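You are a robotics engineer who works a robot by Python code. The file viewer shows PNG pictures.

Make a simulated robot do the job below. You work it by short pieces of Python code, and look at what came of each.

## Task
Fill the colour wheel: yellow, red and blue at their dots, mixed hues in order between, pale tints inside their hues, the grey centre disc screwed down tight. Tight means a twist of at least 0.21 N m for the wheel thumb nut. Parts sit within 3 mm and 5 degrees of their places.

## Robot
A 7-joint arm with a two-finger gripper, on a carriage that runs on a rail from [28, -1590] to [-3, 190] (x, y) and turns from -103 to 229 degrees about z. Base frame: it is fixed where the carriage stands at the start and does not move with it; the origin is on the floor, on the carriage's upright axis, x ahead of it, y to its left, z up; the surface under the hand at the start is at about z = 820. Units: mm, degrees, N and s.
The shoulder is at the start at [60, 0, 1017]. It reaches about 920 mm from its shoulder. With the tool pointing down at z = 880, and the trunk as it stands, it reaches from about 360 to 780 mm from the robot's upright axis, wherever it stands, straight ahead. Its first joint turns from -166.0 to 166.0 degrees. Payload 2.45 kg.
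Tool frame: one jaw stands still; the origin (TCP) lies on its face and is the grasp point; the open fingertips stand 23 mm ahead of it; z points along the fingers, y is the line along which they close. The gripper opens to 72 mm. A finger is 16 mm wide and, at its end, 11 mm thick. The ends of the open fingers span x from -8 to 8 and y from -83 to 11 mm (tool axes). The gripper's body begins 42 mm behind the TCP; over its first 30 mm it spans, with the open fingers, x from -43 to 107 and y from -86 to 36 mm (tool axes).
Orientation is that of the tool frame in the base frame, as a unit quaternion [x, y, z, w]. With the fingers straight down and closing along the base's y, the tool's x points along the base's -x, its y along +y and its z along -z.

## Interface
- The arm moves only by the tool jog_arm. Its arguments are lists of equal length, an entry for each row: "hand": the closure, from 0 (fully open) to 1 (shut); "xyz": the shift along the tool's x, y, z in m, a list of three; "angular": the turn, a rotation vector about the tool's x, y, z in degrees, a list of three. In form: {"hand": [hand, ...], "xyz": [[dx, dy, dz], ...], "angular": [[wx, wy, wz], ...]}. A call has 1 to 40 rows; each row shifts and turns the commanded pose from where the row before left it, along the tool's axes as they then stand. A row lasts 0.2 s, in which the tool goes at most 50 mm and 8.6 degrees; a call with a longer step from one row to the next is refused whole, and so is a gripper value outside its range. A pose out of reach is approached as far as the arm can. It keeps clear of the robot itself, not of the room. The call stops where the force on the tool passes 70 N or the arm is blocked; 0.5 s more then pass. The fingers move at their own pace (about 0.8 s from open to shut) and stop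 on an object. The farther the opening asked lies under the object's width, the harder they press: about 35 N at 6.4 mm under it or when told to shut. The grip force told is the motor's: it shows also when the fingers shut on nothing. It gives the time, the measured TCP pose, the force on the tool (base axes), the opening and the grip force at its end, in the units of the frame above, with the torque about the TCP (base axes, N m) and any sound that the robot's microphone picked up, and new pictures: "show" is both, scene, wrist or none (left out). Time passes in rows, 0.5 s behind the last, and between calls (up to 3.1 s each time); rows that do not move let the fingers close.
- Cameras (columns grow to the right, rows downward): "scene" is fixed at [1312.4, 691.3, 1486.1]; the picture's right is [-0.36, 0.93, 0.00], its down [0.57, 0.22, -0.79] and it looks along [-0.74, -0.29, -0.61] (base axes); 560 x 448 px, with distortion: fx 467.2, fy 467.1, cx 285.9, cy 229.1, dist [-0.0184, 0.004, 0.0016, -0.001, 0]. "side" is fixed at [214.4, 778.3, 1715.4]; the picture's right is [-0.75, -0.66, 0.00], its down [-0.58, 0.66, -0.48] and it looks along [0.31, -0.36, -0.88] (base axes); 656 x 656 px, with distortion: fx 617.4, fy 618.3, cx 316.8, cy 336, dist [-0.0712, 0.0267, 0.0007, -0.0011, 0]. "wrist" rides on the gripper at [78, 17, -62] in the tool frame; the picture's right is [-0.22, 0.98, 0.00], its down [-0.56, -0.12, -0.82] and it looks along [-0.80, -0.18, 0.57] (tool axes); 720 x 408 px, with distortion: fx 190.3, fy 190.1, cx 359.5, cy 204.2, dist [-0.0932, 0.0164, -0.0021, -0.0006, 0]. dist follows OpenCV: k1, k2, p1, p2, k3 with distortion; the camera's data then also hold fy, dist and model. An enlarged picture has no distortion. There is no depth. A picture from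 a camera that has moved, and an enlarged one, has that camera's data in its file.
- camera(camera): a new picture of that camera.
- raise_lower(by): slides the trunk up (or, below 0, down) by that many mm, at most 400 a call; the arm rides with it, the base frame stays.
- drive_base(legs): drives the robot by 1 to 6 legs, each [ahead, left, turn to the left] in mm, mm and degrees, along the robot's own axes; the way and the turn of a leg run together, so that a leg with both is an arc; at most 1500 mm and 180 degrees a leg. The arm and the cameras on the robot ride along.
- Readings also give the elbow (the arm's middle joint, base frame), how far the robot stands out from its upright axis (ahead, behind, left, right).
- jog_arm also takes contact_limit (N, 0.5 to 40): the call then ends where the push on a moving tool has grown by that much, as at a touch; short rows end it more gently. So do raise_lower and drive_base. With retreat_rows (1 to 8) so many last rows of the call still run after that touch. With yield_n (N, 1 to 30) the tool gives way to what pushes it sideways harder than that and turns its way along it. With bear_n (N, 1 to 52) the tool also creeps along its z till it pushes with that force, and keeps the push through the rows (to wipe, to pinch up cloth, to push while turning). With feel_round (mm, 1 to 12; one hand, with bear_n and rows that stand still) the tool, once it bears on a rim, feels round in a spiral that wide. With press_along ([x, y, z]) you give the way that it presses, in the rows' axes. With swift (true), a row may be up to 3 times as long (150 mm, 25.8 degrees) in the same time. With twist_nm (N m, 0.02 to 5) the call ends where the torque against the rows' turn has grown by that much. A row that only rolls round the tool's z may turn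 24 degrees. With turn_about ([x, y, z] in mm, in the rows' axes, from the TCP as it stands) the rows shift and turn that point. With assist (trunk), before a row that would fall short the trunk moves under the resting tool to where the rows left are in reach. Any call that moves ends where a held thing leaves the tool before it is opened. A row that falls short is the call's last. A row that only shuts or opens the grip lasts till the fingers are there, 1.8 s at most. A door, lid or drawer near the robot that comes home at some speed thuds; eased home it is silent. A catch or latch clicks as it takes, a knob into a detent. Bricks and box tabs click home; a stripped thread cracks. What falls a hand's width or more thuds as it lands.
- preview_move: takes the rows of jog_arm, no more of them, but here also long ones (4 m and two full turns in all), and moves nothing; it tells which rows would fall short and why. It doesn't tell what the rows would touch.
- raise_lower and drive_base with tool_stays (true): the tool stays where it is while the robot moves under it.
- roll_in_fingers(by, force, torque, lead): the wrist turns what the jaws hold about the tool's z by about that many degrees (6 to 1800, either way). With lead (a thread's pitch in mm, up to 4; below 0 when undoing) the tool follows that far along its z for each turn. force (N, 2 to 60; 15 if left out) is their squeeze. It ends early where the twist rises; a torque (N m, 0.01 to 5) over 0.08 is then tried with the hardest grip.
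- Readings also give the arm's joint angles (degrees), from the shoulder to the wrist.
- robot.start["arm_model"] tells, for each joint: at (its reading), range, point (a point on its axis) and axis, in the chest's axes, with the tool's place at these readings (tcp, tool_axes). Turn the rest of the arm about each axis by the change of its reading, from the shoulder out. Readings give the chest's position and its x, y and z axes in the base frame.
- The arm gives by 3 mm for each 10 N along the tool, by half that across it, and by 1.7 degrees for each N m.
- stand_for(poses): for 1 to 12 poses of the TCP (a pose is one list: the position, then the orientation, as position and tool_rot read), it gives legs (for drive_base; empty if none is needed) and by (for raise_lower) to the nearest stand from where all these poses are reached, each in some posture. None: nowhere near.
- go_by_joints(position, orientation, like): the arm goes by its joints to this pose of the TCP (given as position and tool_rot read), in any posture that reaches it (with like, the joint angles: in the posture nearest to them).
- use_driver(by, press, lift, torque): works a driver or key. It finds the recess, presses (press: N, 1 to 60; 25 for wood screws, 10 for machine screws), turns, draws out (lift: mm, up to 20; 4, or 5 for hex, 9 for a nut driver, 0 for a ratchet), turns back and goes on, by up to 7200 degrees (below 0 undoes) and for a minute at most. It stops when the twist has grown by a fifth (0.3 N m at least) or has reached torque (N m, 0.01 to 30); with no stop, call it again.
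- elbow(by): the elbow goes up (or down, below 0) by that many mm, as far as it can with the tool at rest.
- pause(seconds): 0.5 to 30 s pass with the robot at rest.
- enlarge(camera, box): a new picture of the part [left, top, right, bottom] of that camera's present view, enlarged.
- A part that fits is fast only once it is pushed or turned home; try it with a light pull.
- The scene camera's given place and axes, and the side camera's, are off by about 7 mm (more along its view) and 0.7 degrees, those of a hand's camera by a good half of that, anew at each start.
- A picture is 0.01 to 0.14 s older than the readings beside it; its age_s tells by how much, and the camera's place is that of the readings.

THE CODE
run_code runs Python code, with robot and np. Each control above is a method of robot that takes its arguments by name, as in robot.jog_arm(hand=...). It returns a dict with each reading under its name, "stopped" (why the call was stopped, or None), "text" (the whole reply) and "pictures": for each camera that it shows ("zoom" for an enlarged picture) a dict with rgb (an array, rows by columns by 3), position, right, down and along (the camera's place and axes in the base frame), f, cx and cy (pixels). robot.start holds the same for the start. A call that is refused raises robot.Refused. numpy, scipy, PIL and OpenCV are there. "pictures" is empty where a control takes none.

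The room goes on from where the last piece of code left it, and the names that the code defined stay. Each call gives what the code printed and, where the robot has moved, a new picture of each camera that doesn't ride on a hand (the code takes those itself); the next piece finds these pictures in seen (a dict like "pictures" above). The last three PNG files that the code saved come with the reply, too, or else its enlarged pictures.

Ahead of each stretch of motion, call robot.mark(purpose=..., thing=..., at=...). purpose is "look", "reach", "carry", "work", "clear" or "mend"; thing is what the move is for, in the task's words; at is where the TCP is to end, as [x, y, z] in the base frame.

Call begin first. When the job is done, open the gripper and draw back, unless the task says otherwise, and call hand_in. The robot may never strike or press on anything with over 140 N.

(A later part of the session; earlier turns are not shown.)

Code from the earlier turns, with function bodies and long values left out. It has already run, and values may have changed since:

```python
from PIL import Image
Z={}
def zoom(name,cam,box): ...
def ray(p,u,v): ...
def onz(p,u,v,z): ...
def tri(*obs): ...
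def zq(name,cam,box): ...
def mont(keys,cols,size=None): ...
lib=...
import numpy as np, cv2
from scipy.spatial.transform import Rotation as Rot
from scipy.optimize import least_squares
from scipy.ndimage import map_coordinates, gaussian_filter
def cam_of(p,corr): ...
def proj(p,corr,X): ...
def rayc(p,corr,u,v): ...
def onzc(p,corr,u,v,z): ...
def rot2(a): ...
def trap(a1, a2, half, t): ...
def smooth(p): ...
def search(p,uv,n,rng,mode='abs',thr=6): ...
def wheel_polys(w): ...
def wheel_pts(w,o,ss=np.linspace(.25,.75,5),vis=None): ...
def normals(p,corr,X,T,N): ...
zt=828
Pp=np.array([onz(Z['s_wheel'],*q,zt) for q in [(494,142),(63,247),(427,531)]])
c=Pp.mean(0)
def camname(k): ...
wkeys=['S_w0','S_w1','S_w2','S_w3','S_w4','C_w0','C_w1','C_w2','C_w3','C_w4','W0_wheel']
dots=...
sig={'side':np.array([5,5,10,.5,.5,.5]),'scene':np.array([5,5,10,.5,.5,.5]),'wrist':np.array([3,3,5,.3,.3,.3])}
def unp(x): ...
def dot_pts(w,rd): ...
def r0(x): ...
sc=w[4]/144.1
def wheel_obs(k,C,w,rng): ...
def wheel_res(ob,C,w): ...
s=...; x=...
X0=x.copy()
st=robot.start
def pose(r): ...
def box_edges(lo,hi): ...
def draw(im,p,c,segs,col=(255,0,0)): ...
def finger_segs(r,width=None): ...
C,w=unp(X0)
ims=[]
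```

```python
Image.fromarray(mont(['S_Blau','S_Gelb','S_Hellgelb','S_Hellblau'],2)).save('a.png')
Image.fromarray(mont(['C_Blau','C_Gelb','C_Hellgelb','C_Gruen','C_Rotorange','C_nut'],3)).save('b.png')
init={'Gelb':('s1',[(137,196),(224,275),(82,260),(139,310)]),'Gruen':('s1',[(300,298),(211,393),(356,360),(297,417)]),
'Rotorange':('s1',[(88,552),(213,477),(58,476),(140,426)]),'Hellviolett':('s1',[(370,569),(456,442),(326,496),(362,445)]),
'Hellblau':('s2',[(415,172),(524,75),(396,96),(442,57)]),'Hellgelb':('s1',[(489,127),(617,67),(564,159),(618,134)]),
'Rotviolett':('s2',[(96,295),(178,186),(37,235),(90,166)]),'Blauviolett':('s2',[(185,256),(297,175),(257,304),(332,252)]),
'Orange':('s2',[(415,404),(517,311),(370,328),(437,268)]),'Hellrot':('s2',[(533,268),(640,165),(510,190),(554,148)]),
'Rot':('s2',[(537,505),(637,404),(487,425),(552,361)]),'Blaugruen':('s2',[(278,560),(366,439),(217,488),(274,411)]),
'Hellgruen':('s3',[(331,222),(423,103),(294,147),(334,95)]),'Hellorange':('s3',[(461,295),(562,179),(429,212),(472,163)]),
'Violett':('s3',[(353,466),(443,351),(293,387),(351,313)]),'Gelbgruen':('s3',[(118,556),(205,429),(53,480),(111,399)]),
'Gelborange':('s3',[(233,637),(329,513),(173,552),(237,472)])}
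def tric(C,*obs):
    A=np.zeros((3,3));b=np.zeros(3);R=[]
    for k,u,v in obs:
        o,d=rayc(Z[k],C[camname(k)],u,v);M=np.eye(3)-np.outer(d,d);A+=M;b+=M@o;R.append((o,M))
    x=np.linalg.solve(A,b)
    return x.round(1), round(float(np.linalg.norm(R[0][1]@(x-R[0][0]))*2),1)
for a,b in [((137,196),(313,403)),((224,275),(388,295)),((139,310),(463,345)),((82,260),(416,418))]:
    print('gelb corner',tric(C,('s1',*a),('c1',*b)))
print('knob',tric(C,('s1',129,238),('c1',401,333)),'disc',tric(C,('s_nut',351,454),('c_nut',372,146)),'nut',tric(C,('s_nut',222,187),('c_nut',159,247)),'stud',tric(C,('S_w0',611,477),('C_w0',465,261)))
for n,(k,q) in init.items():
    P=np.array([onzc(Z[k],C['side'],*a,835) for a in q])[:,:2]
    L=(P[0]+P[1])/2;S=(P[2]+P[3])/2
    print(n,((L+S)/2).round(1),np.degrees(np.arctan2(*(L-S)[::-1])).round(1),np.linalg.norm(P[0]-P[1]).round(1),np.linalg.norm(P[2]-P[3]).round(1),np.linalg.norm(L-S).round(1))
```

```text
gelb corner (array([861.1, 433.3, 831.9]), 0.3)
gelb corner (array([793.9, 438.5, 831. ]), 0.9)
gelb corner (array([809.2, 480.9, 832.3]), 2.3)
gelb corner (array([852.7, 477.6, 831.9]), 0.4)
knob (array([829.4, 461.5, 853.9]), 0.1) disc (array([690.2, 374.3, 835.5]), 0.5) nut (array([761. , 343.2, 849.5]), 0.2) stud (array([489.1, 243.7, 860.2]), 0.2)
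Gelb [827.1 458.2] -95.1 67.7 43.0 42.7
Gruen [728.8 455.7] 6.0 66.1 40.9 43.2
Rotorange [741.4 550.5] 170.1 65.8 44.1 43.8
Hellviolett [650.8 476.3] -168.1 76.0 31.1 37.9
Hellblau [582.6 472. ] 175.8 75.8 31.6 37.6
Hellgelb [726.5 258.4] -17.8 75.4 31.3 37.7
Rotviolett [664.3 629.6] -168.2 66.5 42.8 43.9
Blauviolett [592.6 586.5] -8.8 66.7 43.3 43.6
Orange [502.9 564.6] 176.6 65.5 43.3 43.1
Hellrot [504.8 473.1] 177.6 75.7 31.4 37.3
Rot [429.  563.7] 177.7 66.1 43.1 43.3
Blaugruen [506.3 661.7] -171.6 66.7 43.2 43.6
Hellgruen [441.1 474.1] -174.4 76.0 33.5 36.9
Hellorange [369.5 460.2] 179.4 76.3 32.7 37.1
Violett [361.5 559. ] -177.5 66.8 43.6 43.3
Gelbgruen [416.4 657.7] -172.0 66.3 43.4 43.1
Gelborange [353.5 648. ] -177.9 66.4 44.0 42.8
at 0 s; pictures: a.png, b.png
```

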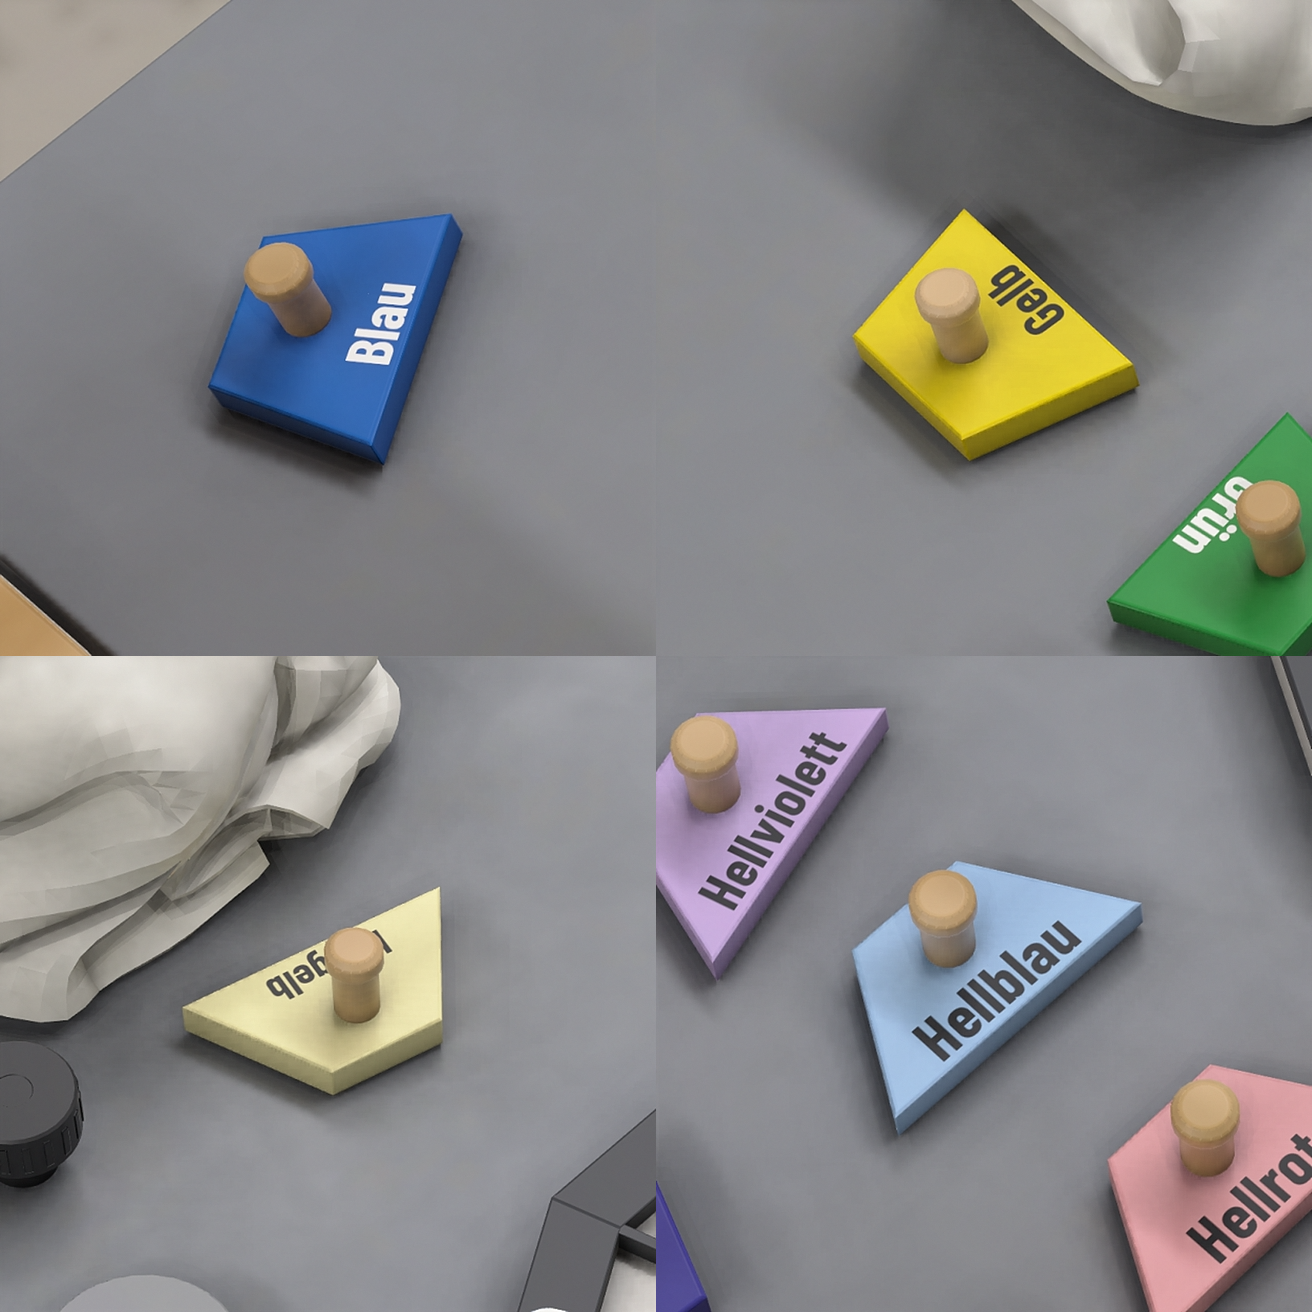

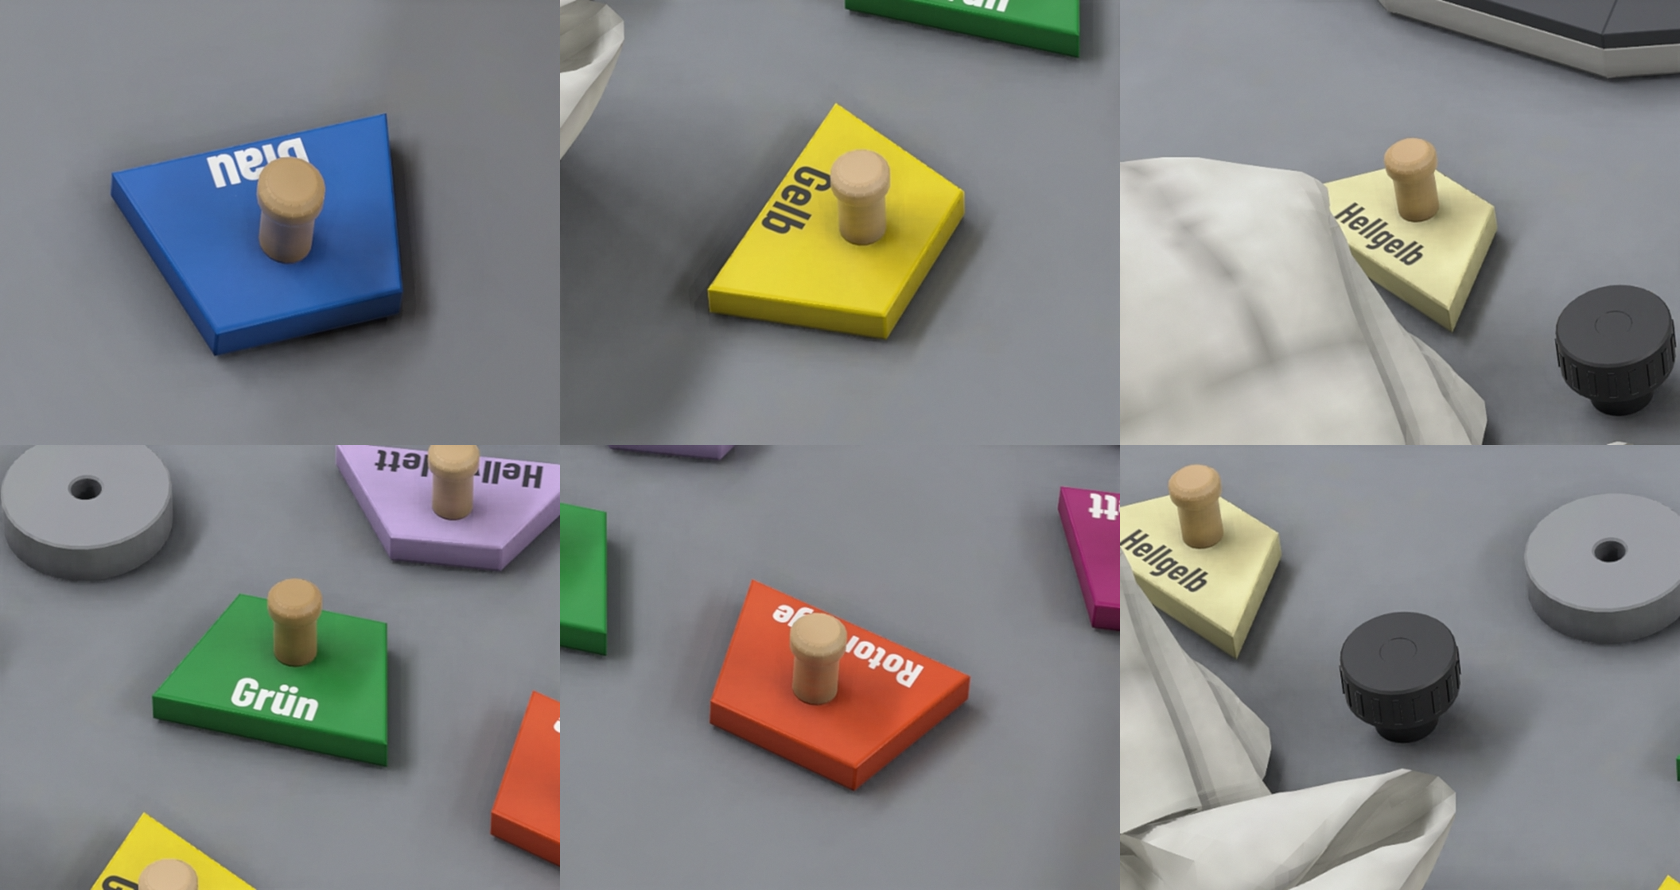

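```python
init['Blau']=('S_Blau',[(450,214),(374,446),(263,237),(209,386)])
names=list(init)
# shared shape g: z0,hp, outer(din,dout,hw), inner(din,dout,hw), rs, rh, zh
g=np.array([823,9, 17,26,26, 13,24,23.5, 6.2,7.5,19.5])
PP={}
for n,(k,q) in init.items():
    P=np.array([onzc(Z[k],C['side'],*a,832) for a in q])[:,:2]
    L=(P[0]+P[1])/2;S=(P[2]+P[3])/2;u=(L-S)/np.linalg.norm(L-S)
    PP[n]=np.r_[S+u*(13 if n.startswith('Hell') else 17),np.degrees(np.arctan2(u[1],u[0]))]
def ppoly(n,g):
    din,dout,hw=g[5:8] if n.startswith('Hell') else g[2:5];tn=np.tan(np.radians(30 if n.startswith('Hell') else 15))
    return np.array([[-din,-(hw-din*tn)],[dout,-(hw+dout*tn)],[dout,hw+dout*tn],[-din,hw-din*tn]])
ssP=np.linspace(.12,.88,9)
def piece_pts(n,pp,g,o,vis=None,z0=None):
    z0=g[0] if z0 is None else z0
    A=ppoly(n,g)@rot2(pp[2]).T+pp[:2];T=np.roll(A,-1,0)-A;N=np.stack([T[:,1],-T[:,0]],1);N/=np.linalg.norm(N,axis=1)[:,None]
    if vis is None: vis=(((o[:2]-A)*N).sum(1)>0, np.degrees(np.arctan2(*(o[:2]-pp[:2])[::-1])))
    z=np.where(vis[0],z0,z0+g[1]);m=len(ssP)
    X=np.c_[(A[:,None]+T[:,None]*ssP[None,:,None]).reshape(-1,2),np.repeat(z,m)]
    T=np.c_[np.repeat(T,m,0),np.zeros(4*m)];N=np.c_[np.repeat(N,m,0),np.zeros(4*m)]
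    a=np.radians(vis[1]+np.r_[np.linspace(-70,70,9),90,90,-90,-90,np.linspace(115,245,9)])
    r=np.r_[[g[8]]*13,[g[9]]*9];zz=z0+g[1]+np.r_[[0]*9,3,7,3,7,[g[10]]*9]
    Nk=np.c_[np.cos(a),np.sin(a),0*a];Tk=np.c_[-np.sin(a),np.cos(a),0*a];Tk[9:13]=[0,0,1]
    Xk=np.c_[pp[0]+r*np.cos(a),pp[1]+r*np.sin(a),zz]
    return np.vstack([X,Xk]),np.vstack([T,Tk]),np.vstack([N,Nk]),vis
def chroma(prof):
    c=prof-prof.mean(-1,keepdims=True);gch=np.linalg.norm(c[:,2:]-c[:,:-2],axis=-1)
    return gch+0.15*np.abs(prof[:,2:]-prof[:,:-2]).mean(-1)
def piece_obs(k,n,c,pp,g,rng,z0=None,p=None):
    p=Z[k] if p is None else p;o,_=cam_of(p,c);X,T,N,vis=piece_pts(n,pp,g,o,z0=z0);uv,nn=normals(p,c,X,T,N)
    q,ok=search(p,uv,nn,rng,chroma,thr=3)
    return dict(k=k,name=n,q=q,n=nn,ok=ok,vis=vis)
def piece_res(ob,c,pp,g,z0=None):
    X=piece_pts(ob['name'],pp,g,None,ob['vis'],z0)[0][ob['ok']]
    return ((proj(Z[ob['k']],c,X)-ob['q'][ob['ok']])*ob['n'][ob['ok']]).sum(1)
def rob(e,s=.7): return np.sign(e)*np.sqrt(np.log1p((e/s)**2))
for rng in (12,8,5,3):
    pobs=[piece_obs(pre+n,n,C[camname(pre)],PP[n],g,rng) for n in names for pre in ('S_','C_')]
    def r2(y):
        g=y[:11];P=dict(zip(names,y[11:].reshape(-1,3)))
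        return np.concatenate([rob(piece_res(o,C[camname(o['k'])],P[o['name']],g),max(.7,rng/5)) for o in pobs])
    s=least_squares(r2,np.r_[g,np.concatenate([PP[n] for n in names])],max_nfev=15);g=s.x[:11];PP=dict(zip(names,s.x[11:].reshape(-1,3)))
    print(rng,g.round(2),np.median(np.abs(np.concatenate([piece_res(o,C[camname(o['k'])],PP[o['name']],g) for o in pobs]))))
def show_piece(k,n,c,pp,g,z0=None):
    p=Z[k];im=p['rgb'].copy();o,_=cam_of(p,c);X=piece_pts(n,pp,g,o,z0=z0)[0]
    for u,v in proj(p,c,X): cv2.circle(im,(int(u*16),int(v*16)),30,(0,255,255),-1,cv2.LINE_AA,4)
    return im
Image.fromarray(mont([show_piece('S_'+n,n,C['side'],PP[n],g)[130:530,130:530] for n in names],5,(320,320))).save('a.png')
Image.fromarray(mont([show_piece('C_'+n,n,C['scene'],PP[n],g)[70:390,110:430] for n in names],5)).save('b.png')
for n in names: print(n,PP[n].round(1))
```

```text
12 [822.75  10.    17.64  25.37  26.19  14.63  22.49  24.55   5.96   7.28
  21.17] 0.48207104101209863
8 [822.88   9.73  17.74  25.58  26.33  14.71  22.68  24.61   5.92   7.37
  21.33] 0.3162724795435295
5 [822.94   9.58  17.79  25.72  26.41  14.76  22.75  24.64   5.89   7.42
  21.31] 0.2574004185949179
3 [822.96   9.54  17.8   25.77  26.42  14.77  22.77  24.66   5.87   7.46
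  21.26] 0.2282047508987465
Gelb [830.  461.8 -94.8]
Gruen [726.8 455.    5.4]
Rotorange [748.3 549.4 169.2]
Hellviolett [ 656.3  476.6 -167.6]
Hellblau [588.2 470.8 176.1]
Hellgelb [724.5 258.1 -18. ]
Rotviolett [ 670.3  630.3 -169. ]
Blauviolett [590.4 586.6  -9.4]
Orange [508.2 564.1 176.1]
Hellrot [509.8 471.9 177. ]
Rot [434.  562.7 177.1]
Blaugruen [ 511.5  662.3 -172. ]
Hellgruen [ 445.9  473.1 -175.7]
Hellorange [374.  458.7 179.2]
Violett [ 366.1  558.2 -177.7]
Gelbgruen [ 421.3  658.2 -172.5]
Gelborange [ 358.1  647.8 -177.9]
Blau [ 901.5  619.6 -145.8]
at 0 s; pictures: a.png, b.png
```

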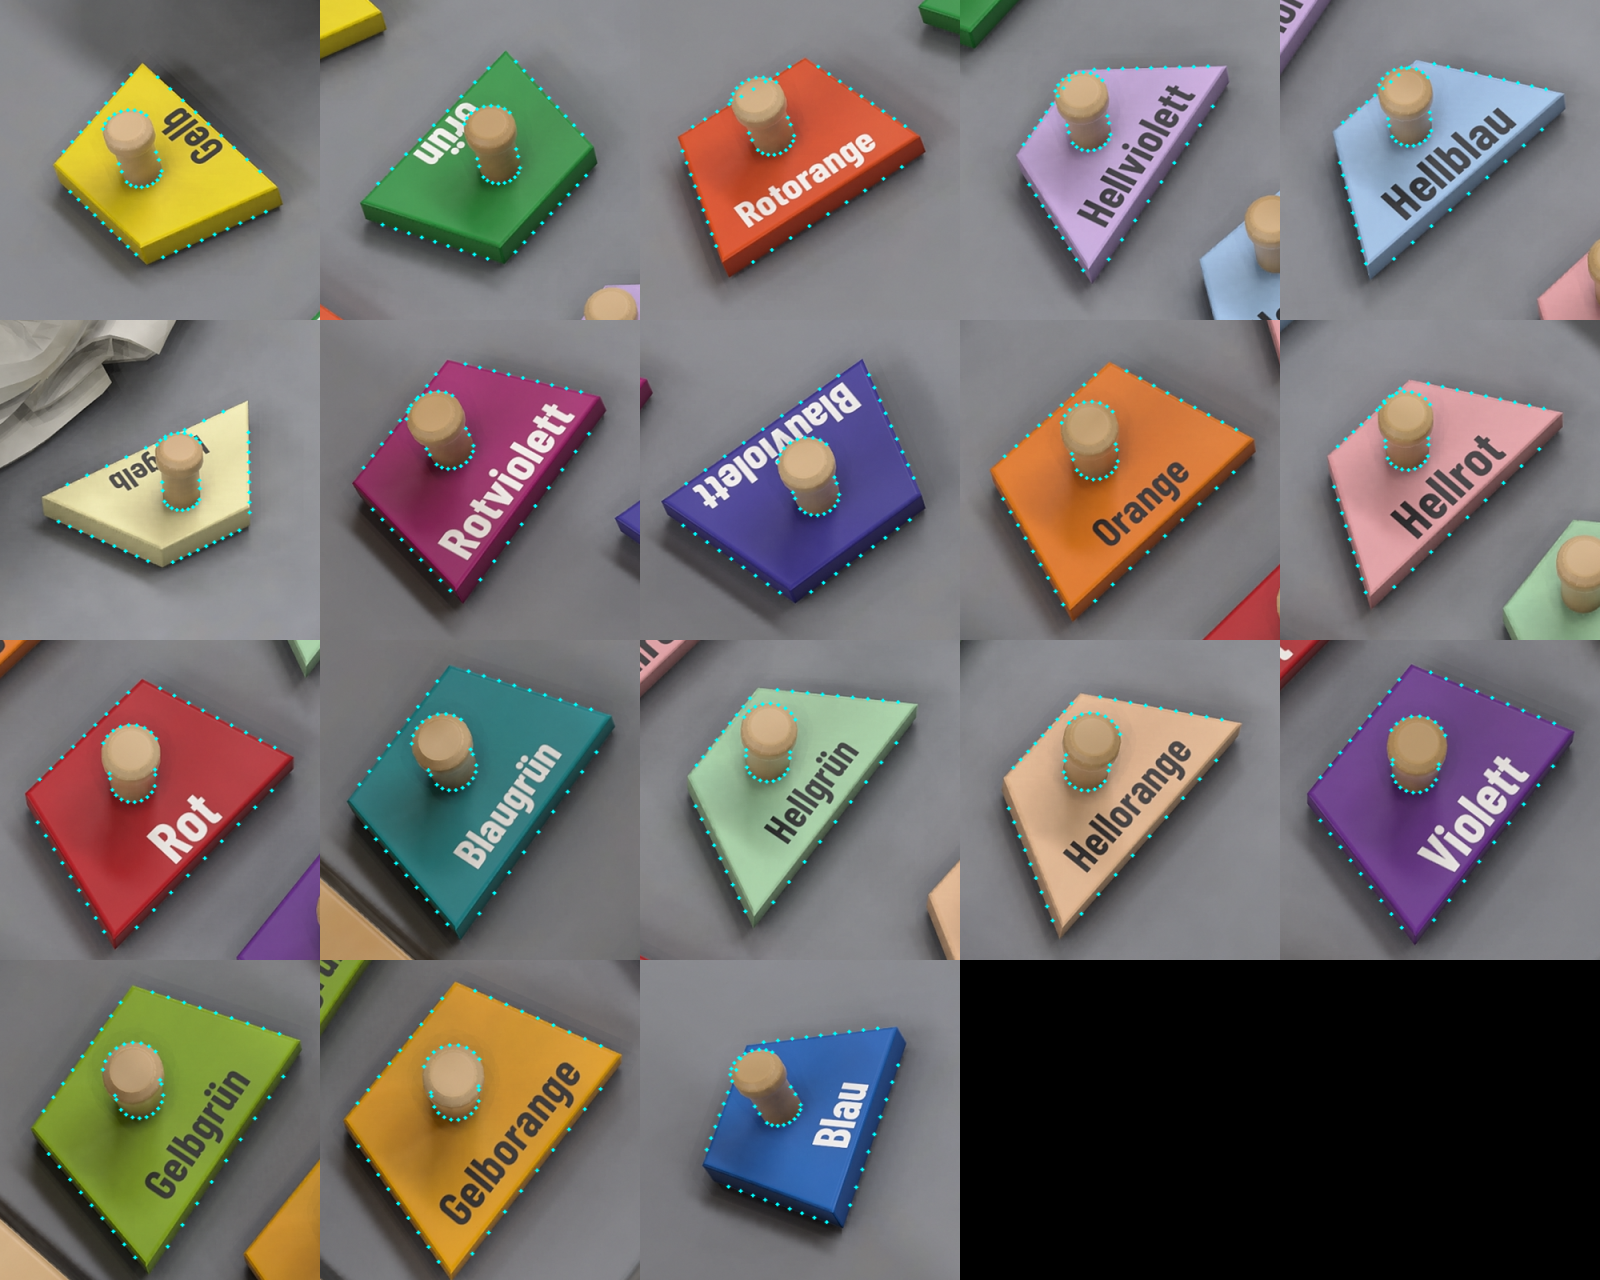

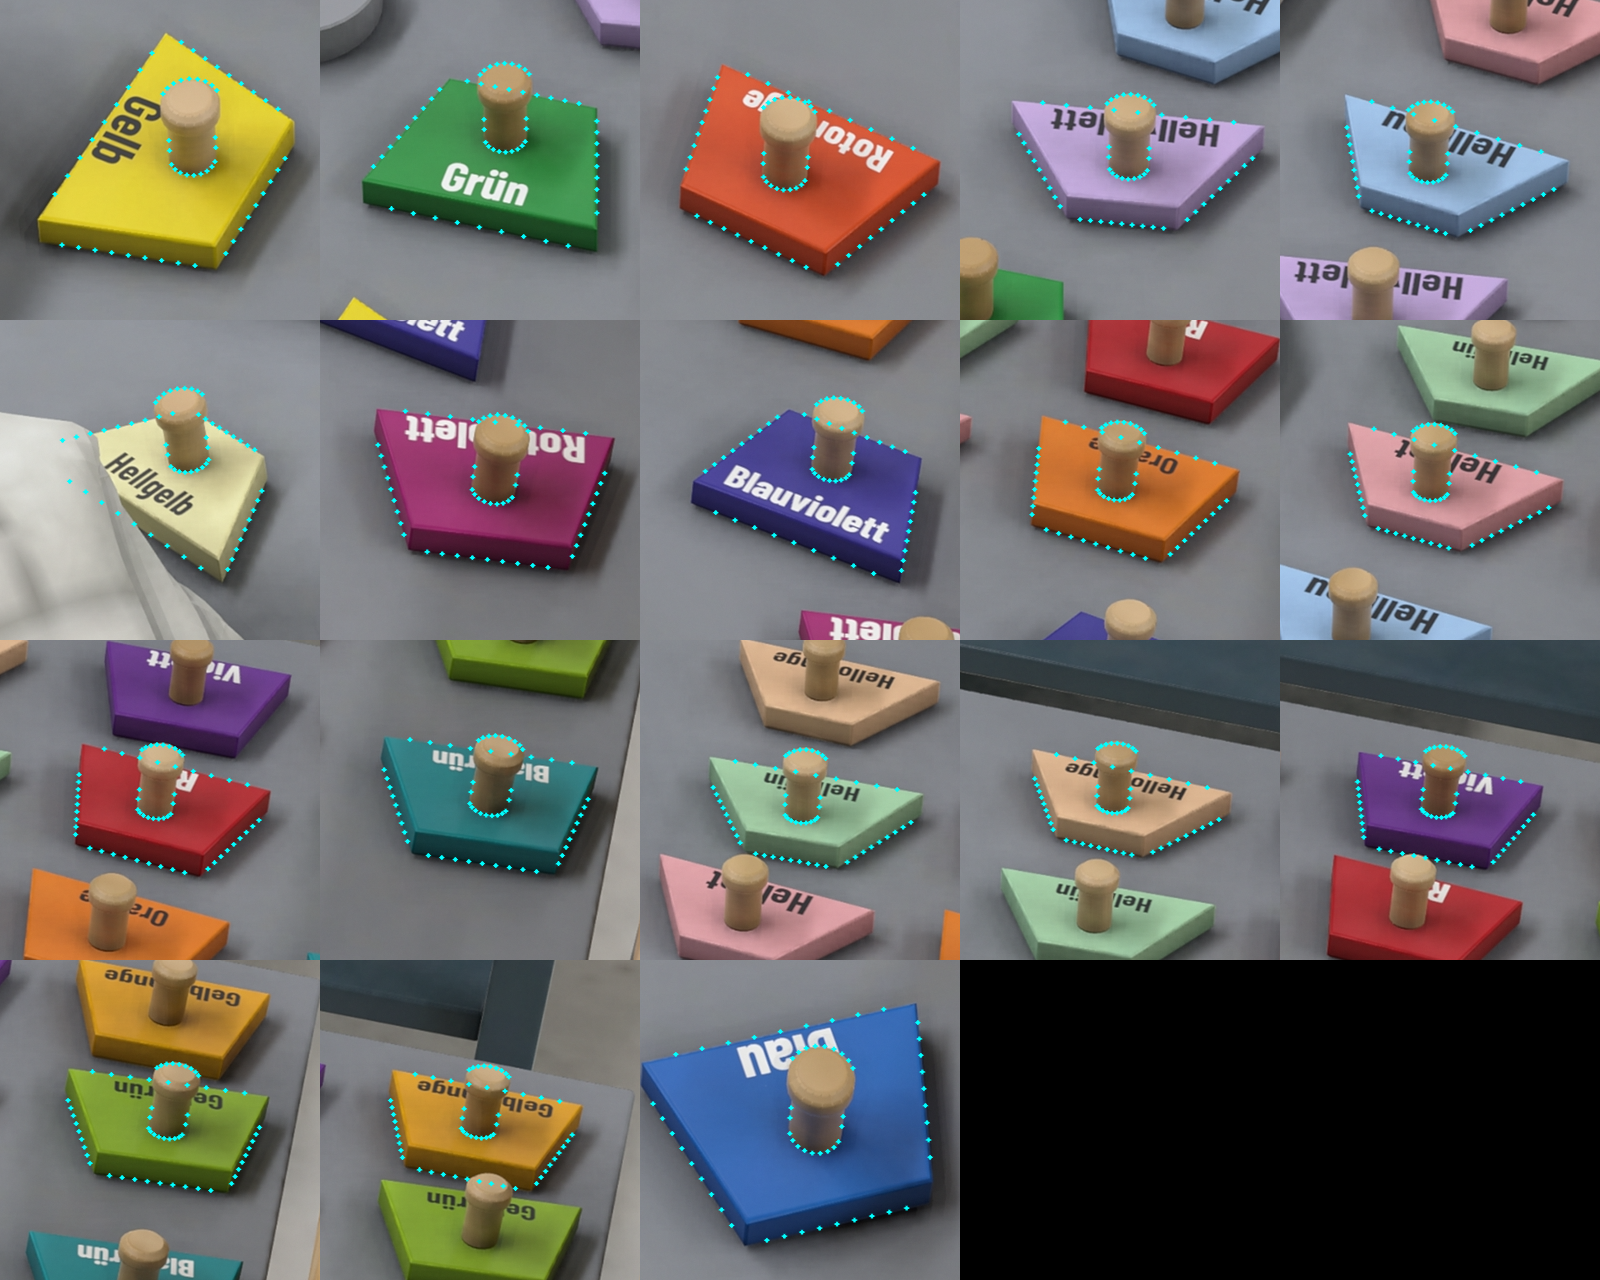

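```python
def Rdown(yaw):
    # yaw=0: start orientation (tool x = -X, y = +Y, z = -Z)
    return Rot.from_euler('z',yaw,degrees=True).as_matrix()@np.diag([-1.,1,-1])
def Rtilt(yaw,tilt,az):
    # fingers lean out toward azimuth az by tilt
    ax=np.array([np.sin(np.radians(az)),-np.cos(np.radians(az)),0])
    return Rot.from_rotvec(ax*np.radians(tilt)).as_matrix()@Rdown(yaw)
def P7(p,R): return [float(a) for a in np.r_[p,Rot.from_matrix(R).as_quat()]]
for n in ['Blau','Gelb','Rotorange','Rotviolett','Gruen']:
    p=PP[n][:2];az=np.degrees(np.arctan2(p[1]-190,p[0]+3));print(n,np.hypot(p[0]+3,p[1]-190).round(0),az.round(1))
    for tilt in (0,15,30,45,60,75,88):
        R=Rtilt(az,tilt,az);tip=np.r_[p,843];t=tip-R[:,2]*15
        try:
            r=robot.stand_for(poses=[P7(t,R)]);print('  ',tilt,r['text'][:150].replace('\n',' | '))
            if r.get('legs') is not None: break
        except Exception as e: print(e)
```

```text
Blau 1001.0 25.4
   0 legs: None | by: None
   15 legs: None | by: None
   30 legs: None | by: None
   45 legs: None | by: None
   60 legs: None | by: None
   75 legs: None | by: None
   88 legs: None | by: None
Gelb 876.0 18.1
   0 legs: None | by: None
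   15 legs: None | by: None
   30 legs: None | by: None
   45 legs: [[-3.3, 187.5, 0.0]] | by: 0.0
Rotorange 833.0 25.6
   0 legs: None | by: None
   15 legs: None | by: None
   30 legs: [[-3.3, 187.5, 0.0]] | by: 0.0
Rotviolett 804.0 33.2
   0 legs: None | by: None
   15 legs: [[-3.3, 187.5, 0.0], [0.0, 0.0, 30.0]] | by: 0.0
Gruen 776.0 20.0
   0 legs: None | by: None
   15 legs: [[-3.3, 187.5, 0.0]] | by: 0.0
at 0 s; pictures: scene, side
```

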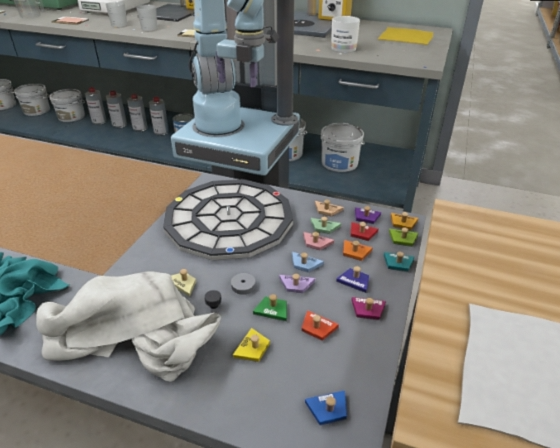

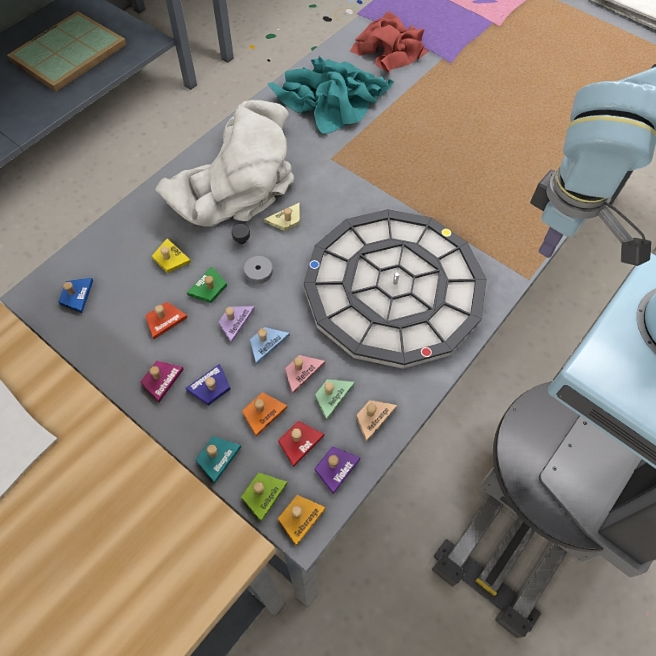

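```python
def relrow(p0,R0,p1,R1):
    return (R0.T@(np.asarray(p1)-p0)/1000).tolist(), np.degrees(Rot.from_matrix(R0.T@R1).as_rotvec()).tolist()
def preview(poses,start=None,hand=0):
    p0,R0=pose(robot.start) if start is None else start;X=[];A=[]
    for p,R in poses:
        a,b=relrow(p0,R0,p,R);X.append(a);A.append(b);p0,R0=np.asarray(p),R
    return robot.preview_move(hand=[hand]*len(X),xyz=X,angular=A)
for wr in (770,780,785,790,793):
    R=Rtilt(180,62,0); # tool -x down
    R2=Rtilt(0,62,0)
    Rr=R if R[2,0]>0 else R2
    wc=np.array([wr,0,990.]);t=wc+Rr[:,2]*181.6
    r=preview([([500,100,1050],Rdown(90)),(t-[100,0,0],Rr),(t,Rr)]);print(wr,R[2,0]>0,r['text'])
print(r.keys())
zoom('c_arm','scene',[150,0,330,180]); zoom('s_arm','side',[470,40,656,300]); zoom('s_far','side',[330,0,656,160])
```

```text
770 True every row is in reach
780 True every row is in reach
785 True every row is in reach
790 True every row is in reach
793 True every row is in reach
dict_keys(['stopped', 'text', 'every row is in reach', 'pictures'])
at 0 s; pictures: scene, side, c_arm.png, s_arm.png, s_far.png
```

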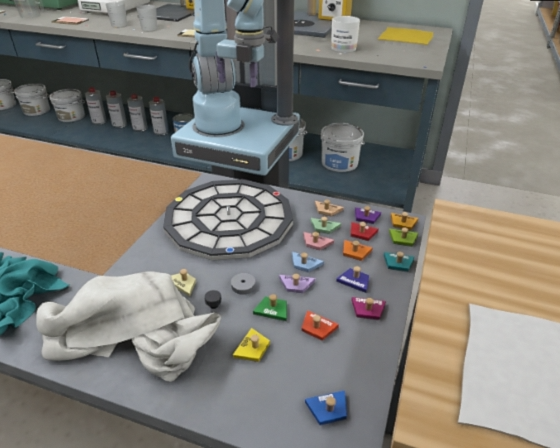

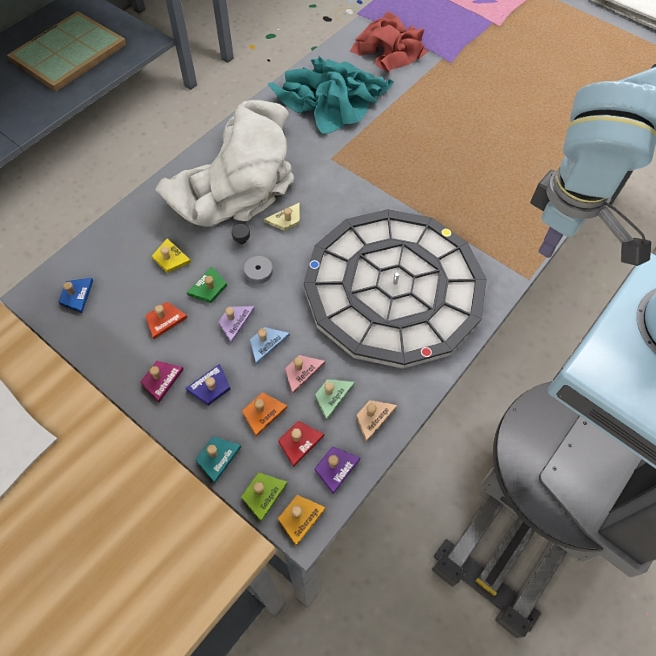

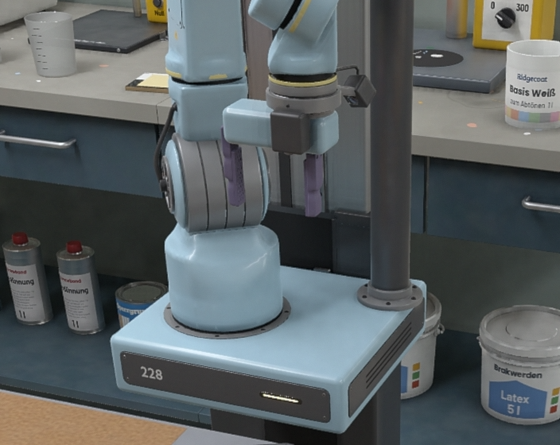

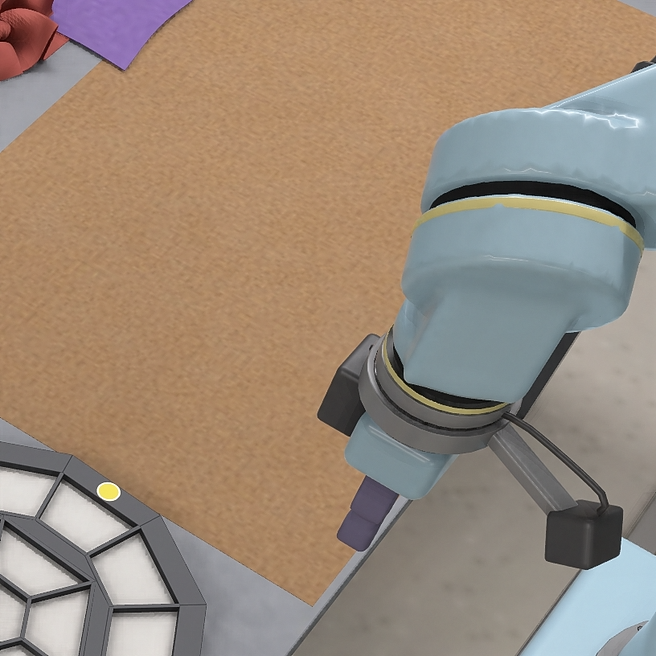

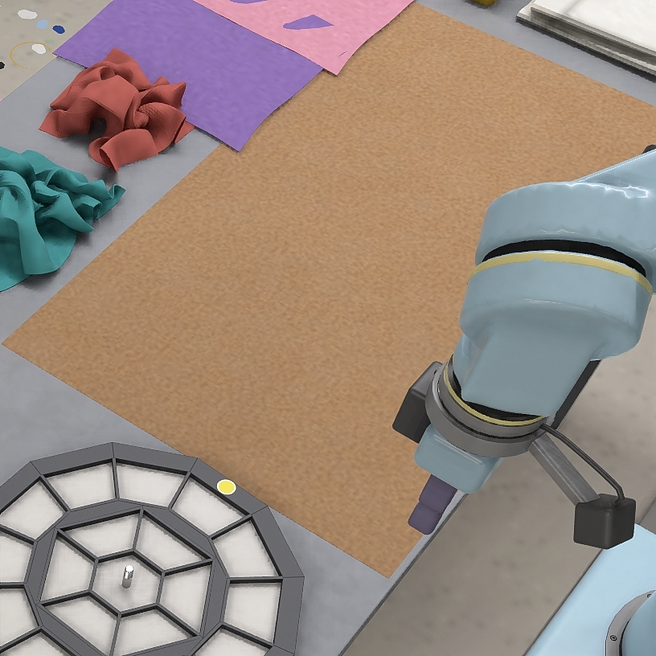

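```python
for wr,wz in ((795,990),(798,990),(802,990),(810,990),(788,935),(792,935),(796,935)):
    Rr=Rtilt(180,62,0);t=np.array([wr,0,wz])+Rr[:,2]*181.6
    r=preview([([500,100,1050],Rdown(90)),(t-[100,0,0],Rr),(t,Rr)]);print(wr,wz,r['text'])
AM=robot.start['arm_model']
def fk(q,chest=np.zeros(3),Rc=np.eye(3),full=False):
    R=np.eye(3);t=np.zeros(3);pts=[];axs=[]
    for i in range(7):
        a=np.array(AM['axis'][i]);a=a/np.linalg.norm(a);p=np.array(AM['point'][i])
        pts.append(R@p+t);axs.append(R@a)
        Ri=Rot.from_rotvec(a*np.radians(q[i]-AM['at'][i])).as_matrix()
        t=R@(p-Ri@p)+t;R=R@Ri
    T=R@np.array(AM['tcp'])+t;Rt=R@np.array(AM['tool_axes']).T
    if full: return Rc@T+chest,Rc@Rt,[Rc@p+chest for p in pts],[Rc@a for a in axs]
    return Rc@T+chest,Rc@Rt
zq('C_hand','scene',[205,0,295,95]); zq('S_hand','side',[515,60,656,280])
T,Rt,pts,axs=fk(st['joint angles'],np.array(st['chest position']),full=True)
def circ(c,a,r,n=24):
    a=a/np.linalg.norm(a);u=np.cross(a,[.3,.5,.8]);u/=np.linalg.norm(u);v=np.cross(a,u)
    P=[c+r*(np.cos(t)*u+np.sin(t)*v) for t in np.linspace(0,2*np.pi,n+1)];return list(zip(P[:-1],P[1:]))
t,R=pose(st)
for k,f in (('C_hand','a.png'),('S_hand','b.png')):
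    im=Z[k]['rgb'].copy();c=C[camname(k)]
    draw(im,Z[k],c,[(pts[5]-axs[5]*80,pts[5]+axs[5]*80),(pts[5],pts[4]),(pts[5],T)])
    draw(im,Z[k],c,circ(pts[5],axs[5],45),(0,255,0));draw(im,Z[k],c,circ(pts[6],axs[6],36),(0,255,0))
    draw(im,Z[k],c,[(t+R@a,t+R@b) for a,b in box_edges([-27,-86,-82],[27,36,-42])],(255,255,0))
    draw(im,Z[k],c,[(t+R@a,t+R@b) for a,b in box_edges([-43,-20,-85],[-27,20,-42])],(255,0,255))
    Image.fromarray(cv2.resize(im,None,fx=2,fy=2,interpolation=cv2.INTER_CUBIC)).save(f)
```

```text
795 990 every row is in reach
798 990 would fall short: row 3 (row 3: the arm is stretched; short by 6.0 mm and 0.0 degrees; no clear posture reaches the last pose from here; with assist the robot looks for a place from which the rows are in reach)
802 990 would fall short: row 3 (row 3: the arm is stretched; short by 8.0 mm and 0.0 degrees; no clear posture reaches the last pose from here; with assist the robot looks for a place from which the rows are in reach)
810 990 would fall short: row 3 (row 3: the arm is stretched; short by 19.0 mm and 0.0 degrees; no clear posture reaches the last pose from here; with assist the robot looks for a place from which the rows are in reach)
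788 935 every row is in reach
792 935 every row is in reach
796 935 would fall short: row 3 (row 3: the arm is stretched; short by 8.0 mm and 0.0 degrees; the last pose is in reach with the trunk moved by -50.0 mm; with assist the robot looks for a place from which the rows are in reach)
at 0 s; pictures: scene, side, a.png, b.png
```

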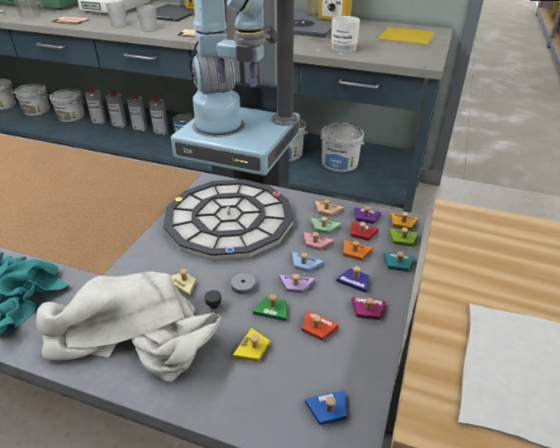

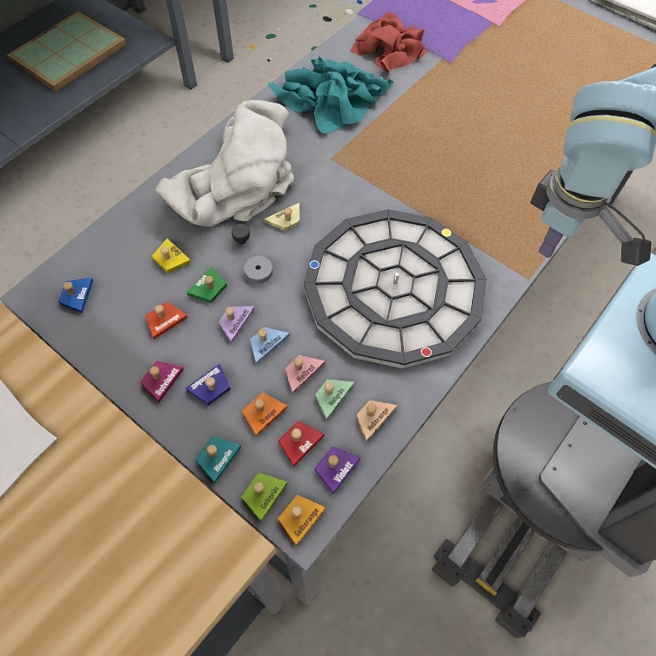

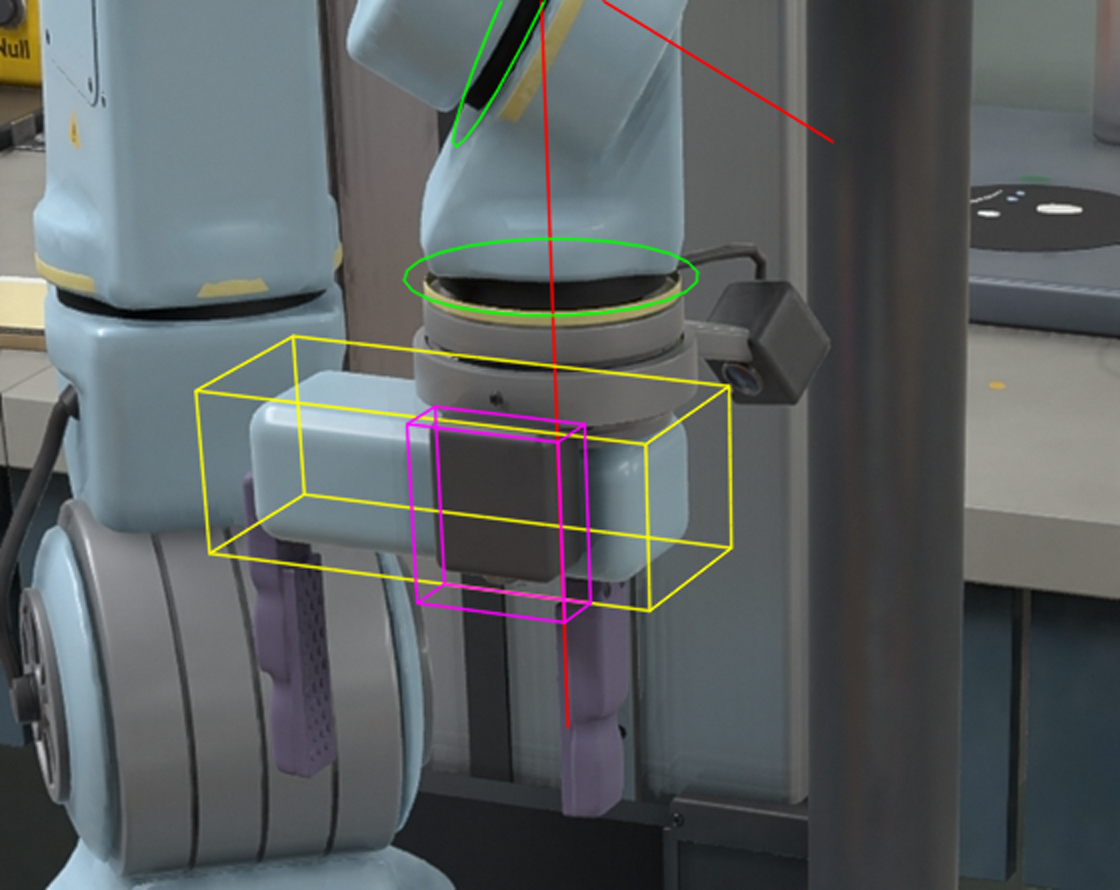

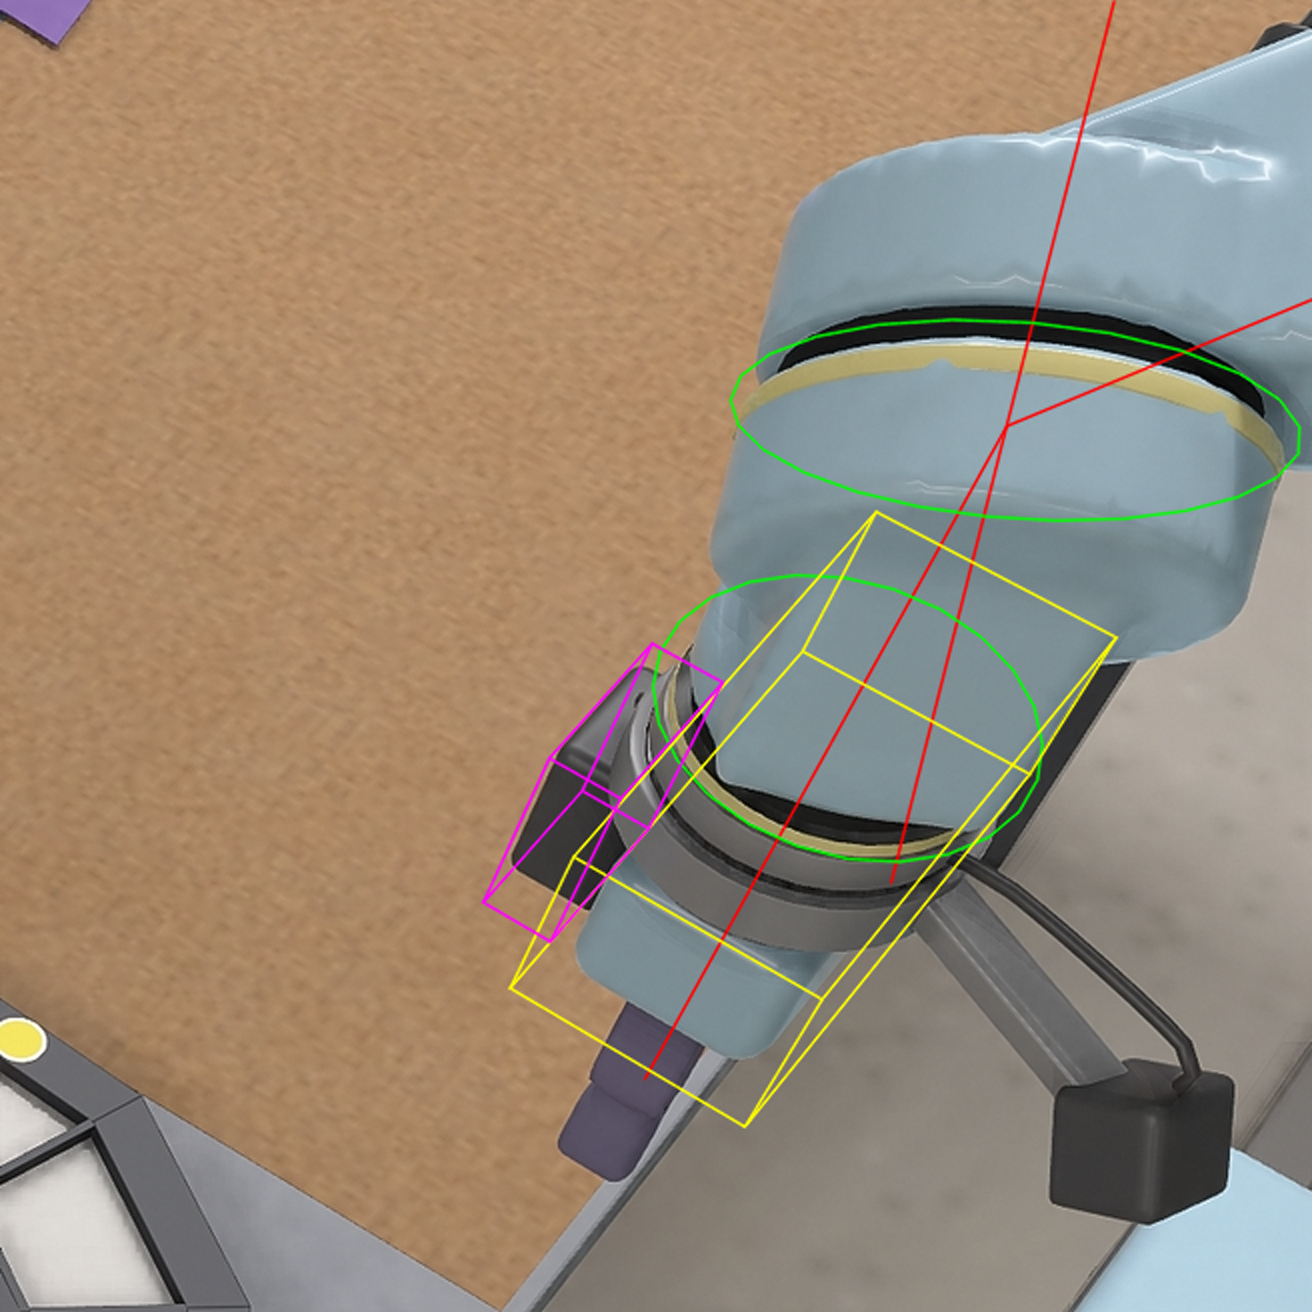

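```python
robot.mark(purpose='reach',thing='yellow piece',at=[830,462,860])
r=robot.drive_base(legs=[[-3.3,190,0],[0,0,25]])
print(r['text'])
last=r
zq('W1_wheel','wrist',[100,20,360,200])
w1=robot.camera(camera='wrist')['pictures']['wrist']
Image.fromarray(w1['rgb']).save('a.png');Image.fromarray(Z['W1_wheel']['rgb']).save('b.png')
```

```text
time_s: 3.0
position: [164.6, 515.2, 1107.0]
tool_rot: [-0.215, 0.977, 0.0, 0.0]
contact_force: [-0.3, 0.2, -0.8]
torque: [0.04, -0.03, 0.0]
width: 72.1
finger_force: 0.1
joint angles: [-38.1, -1.7, 6.2, 122.9, -18.8, 69.1, 25.2]
elbow: [60.1, 237.8, 1422.7]
trunk travel left (down, up): [-500.0, 90.0]
robot x, y, heading: [-2.0, 184.9, 24.9]
stands out: [350.0, 916.0, 289.0, 1866.0]
chest position: [-3.0, 186.9, 1015.8]
chest axes: [[0.907, 0.4211, 0.0], [-0.4211, 0.907, -0.0001], [0.0, 0.0, 1.0]]
at 3 s; pictures: scene, side, a.png, b.png
```

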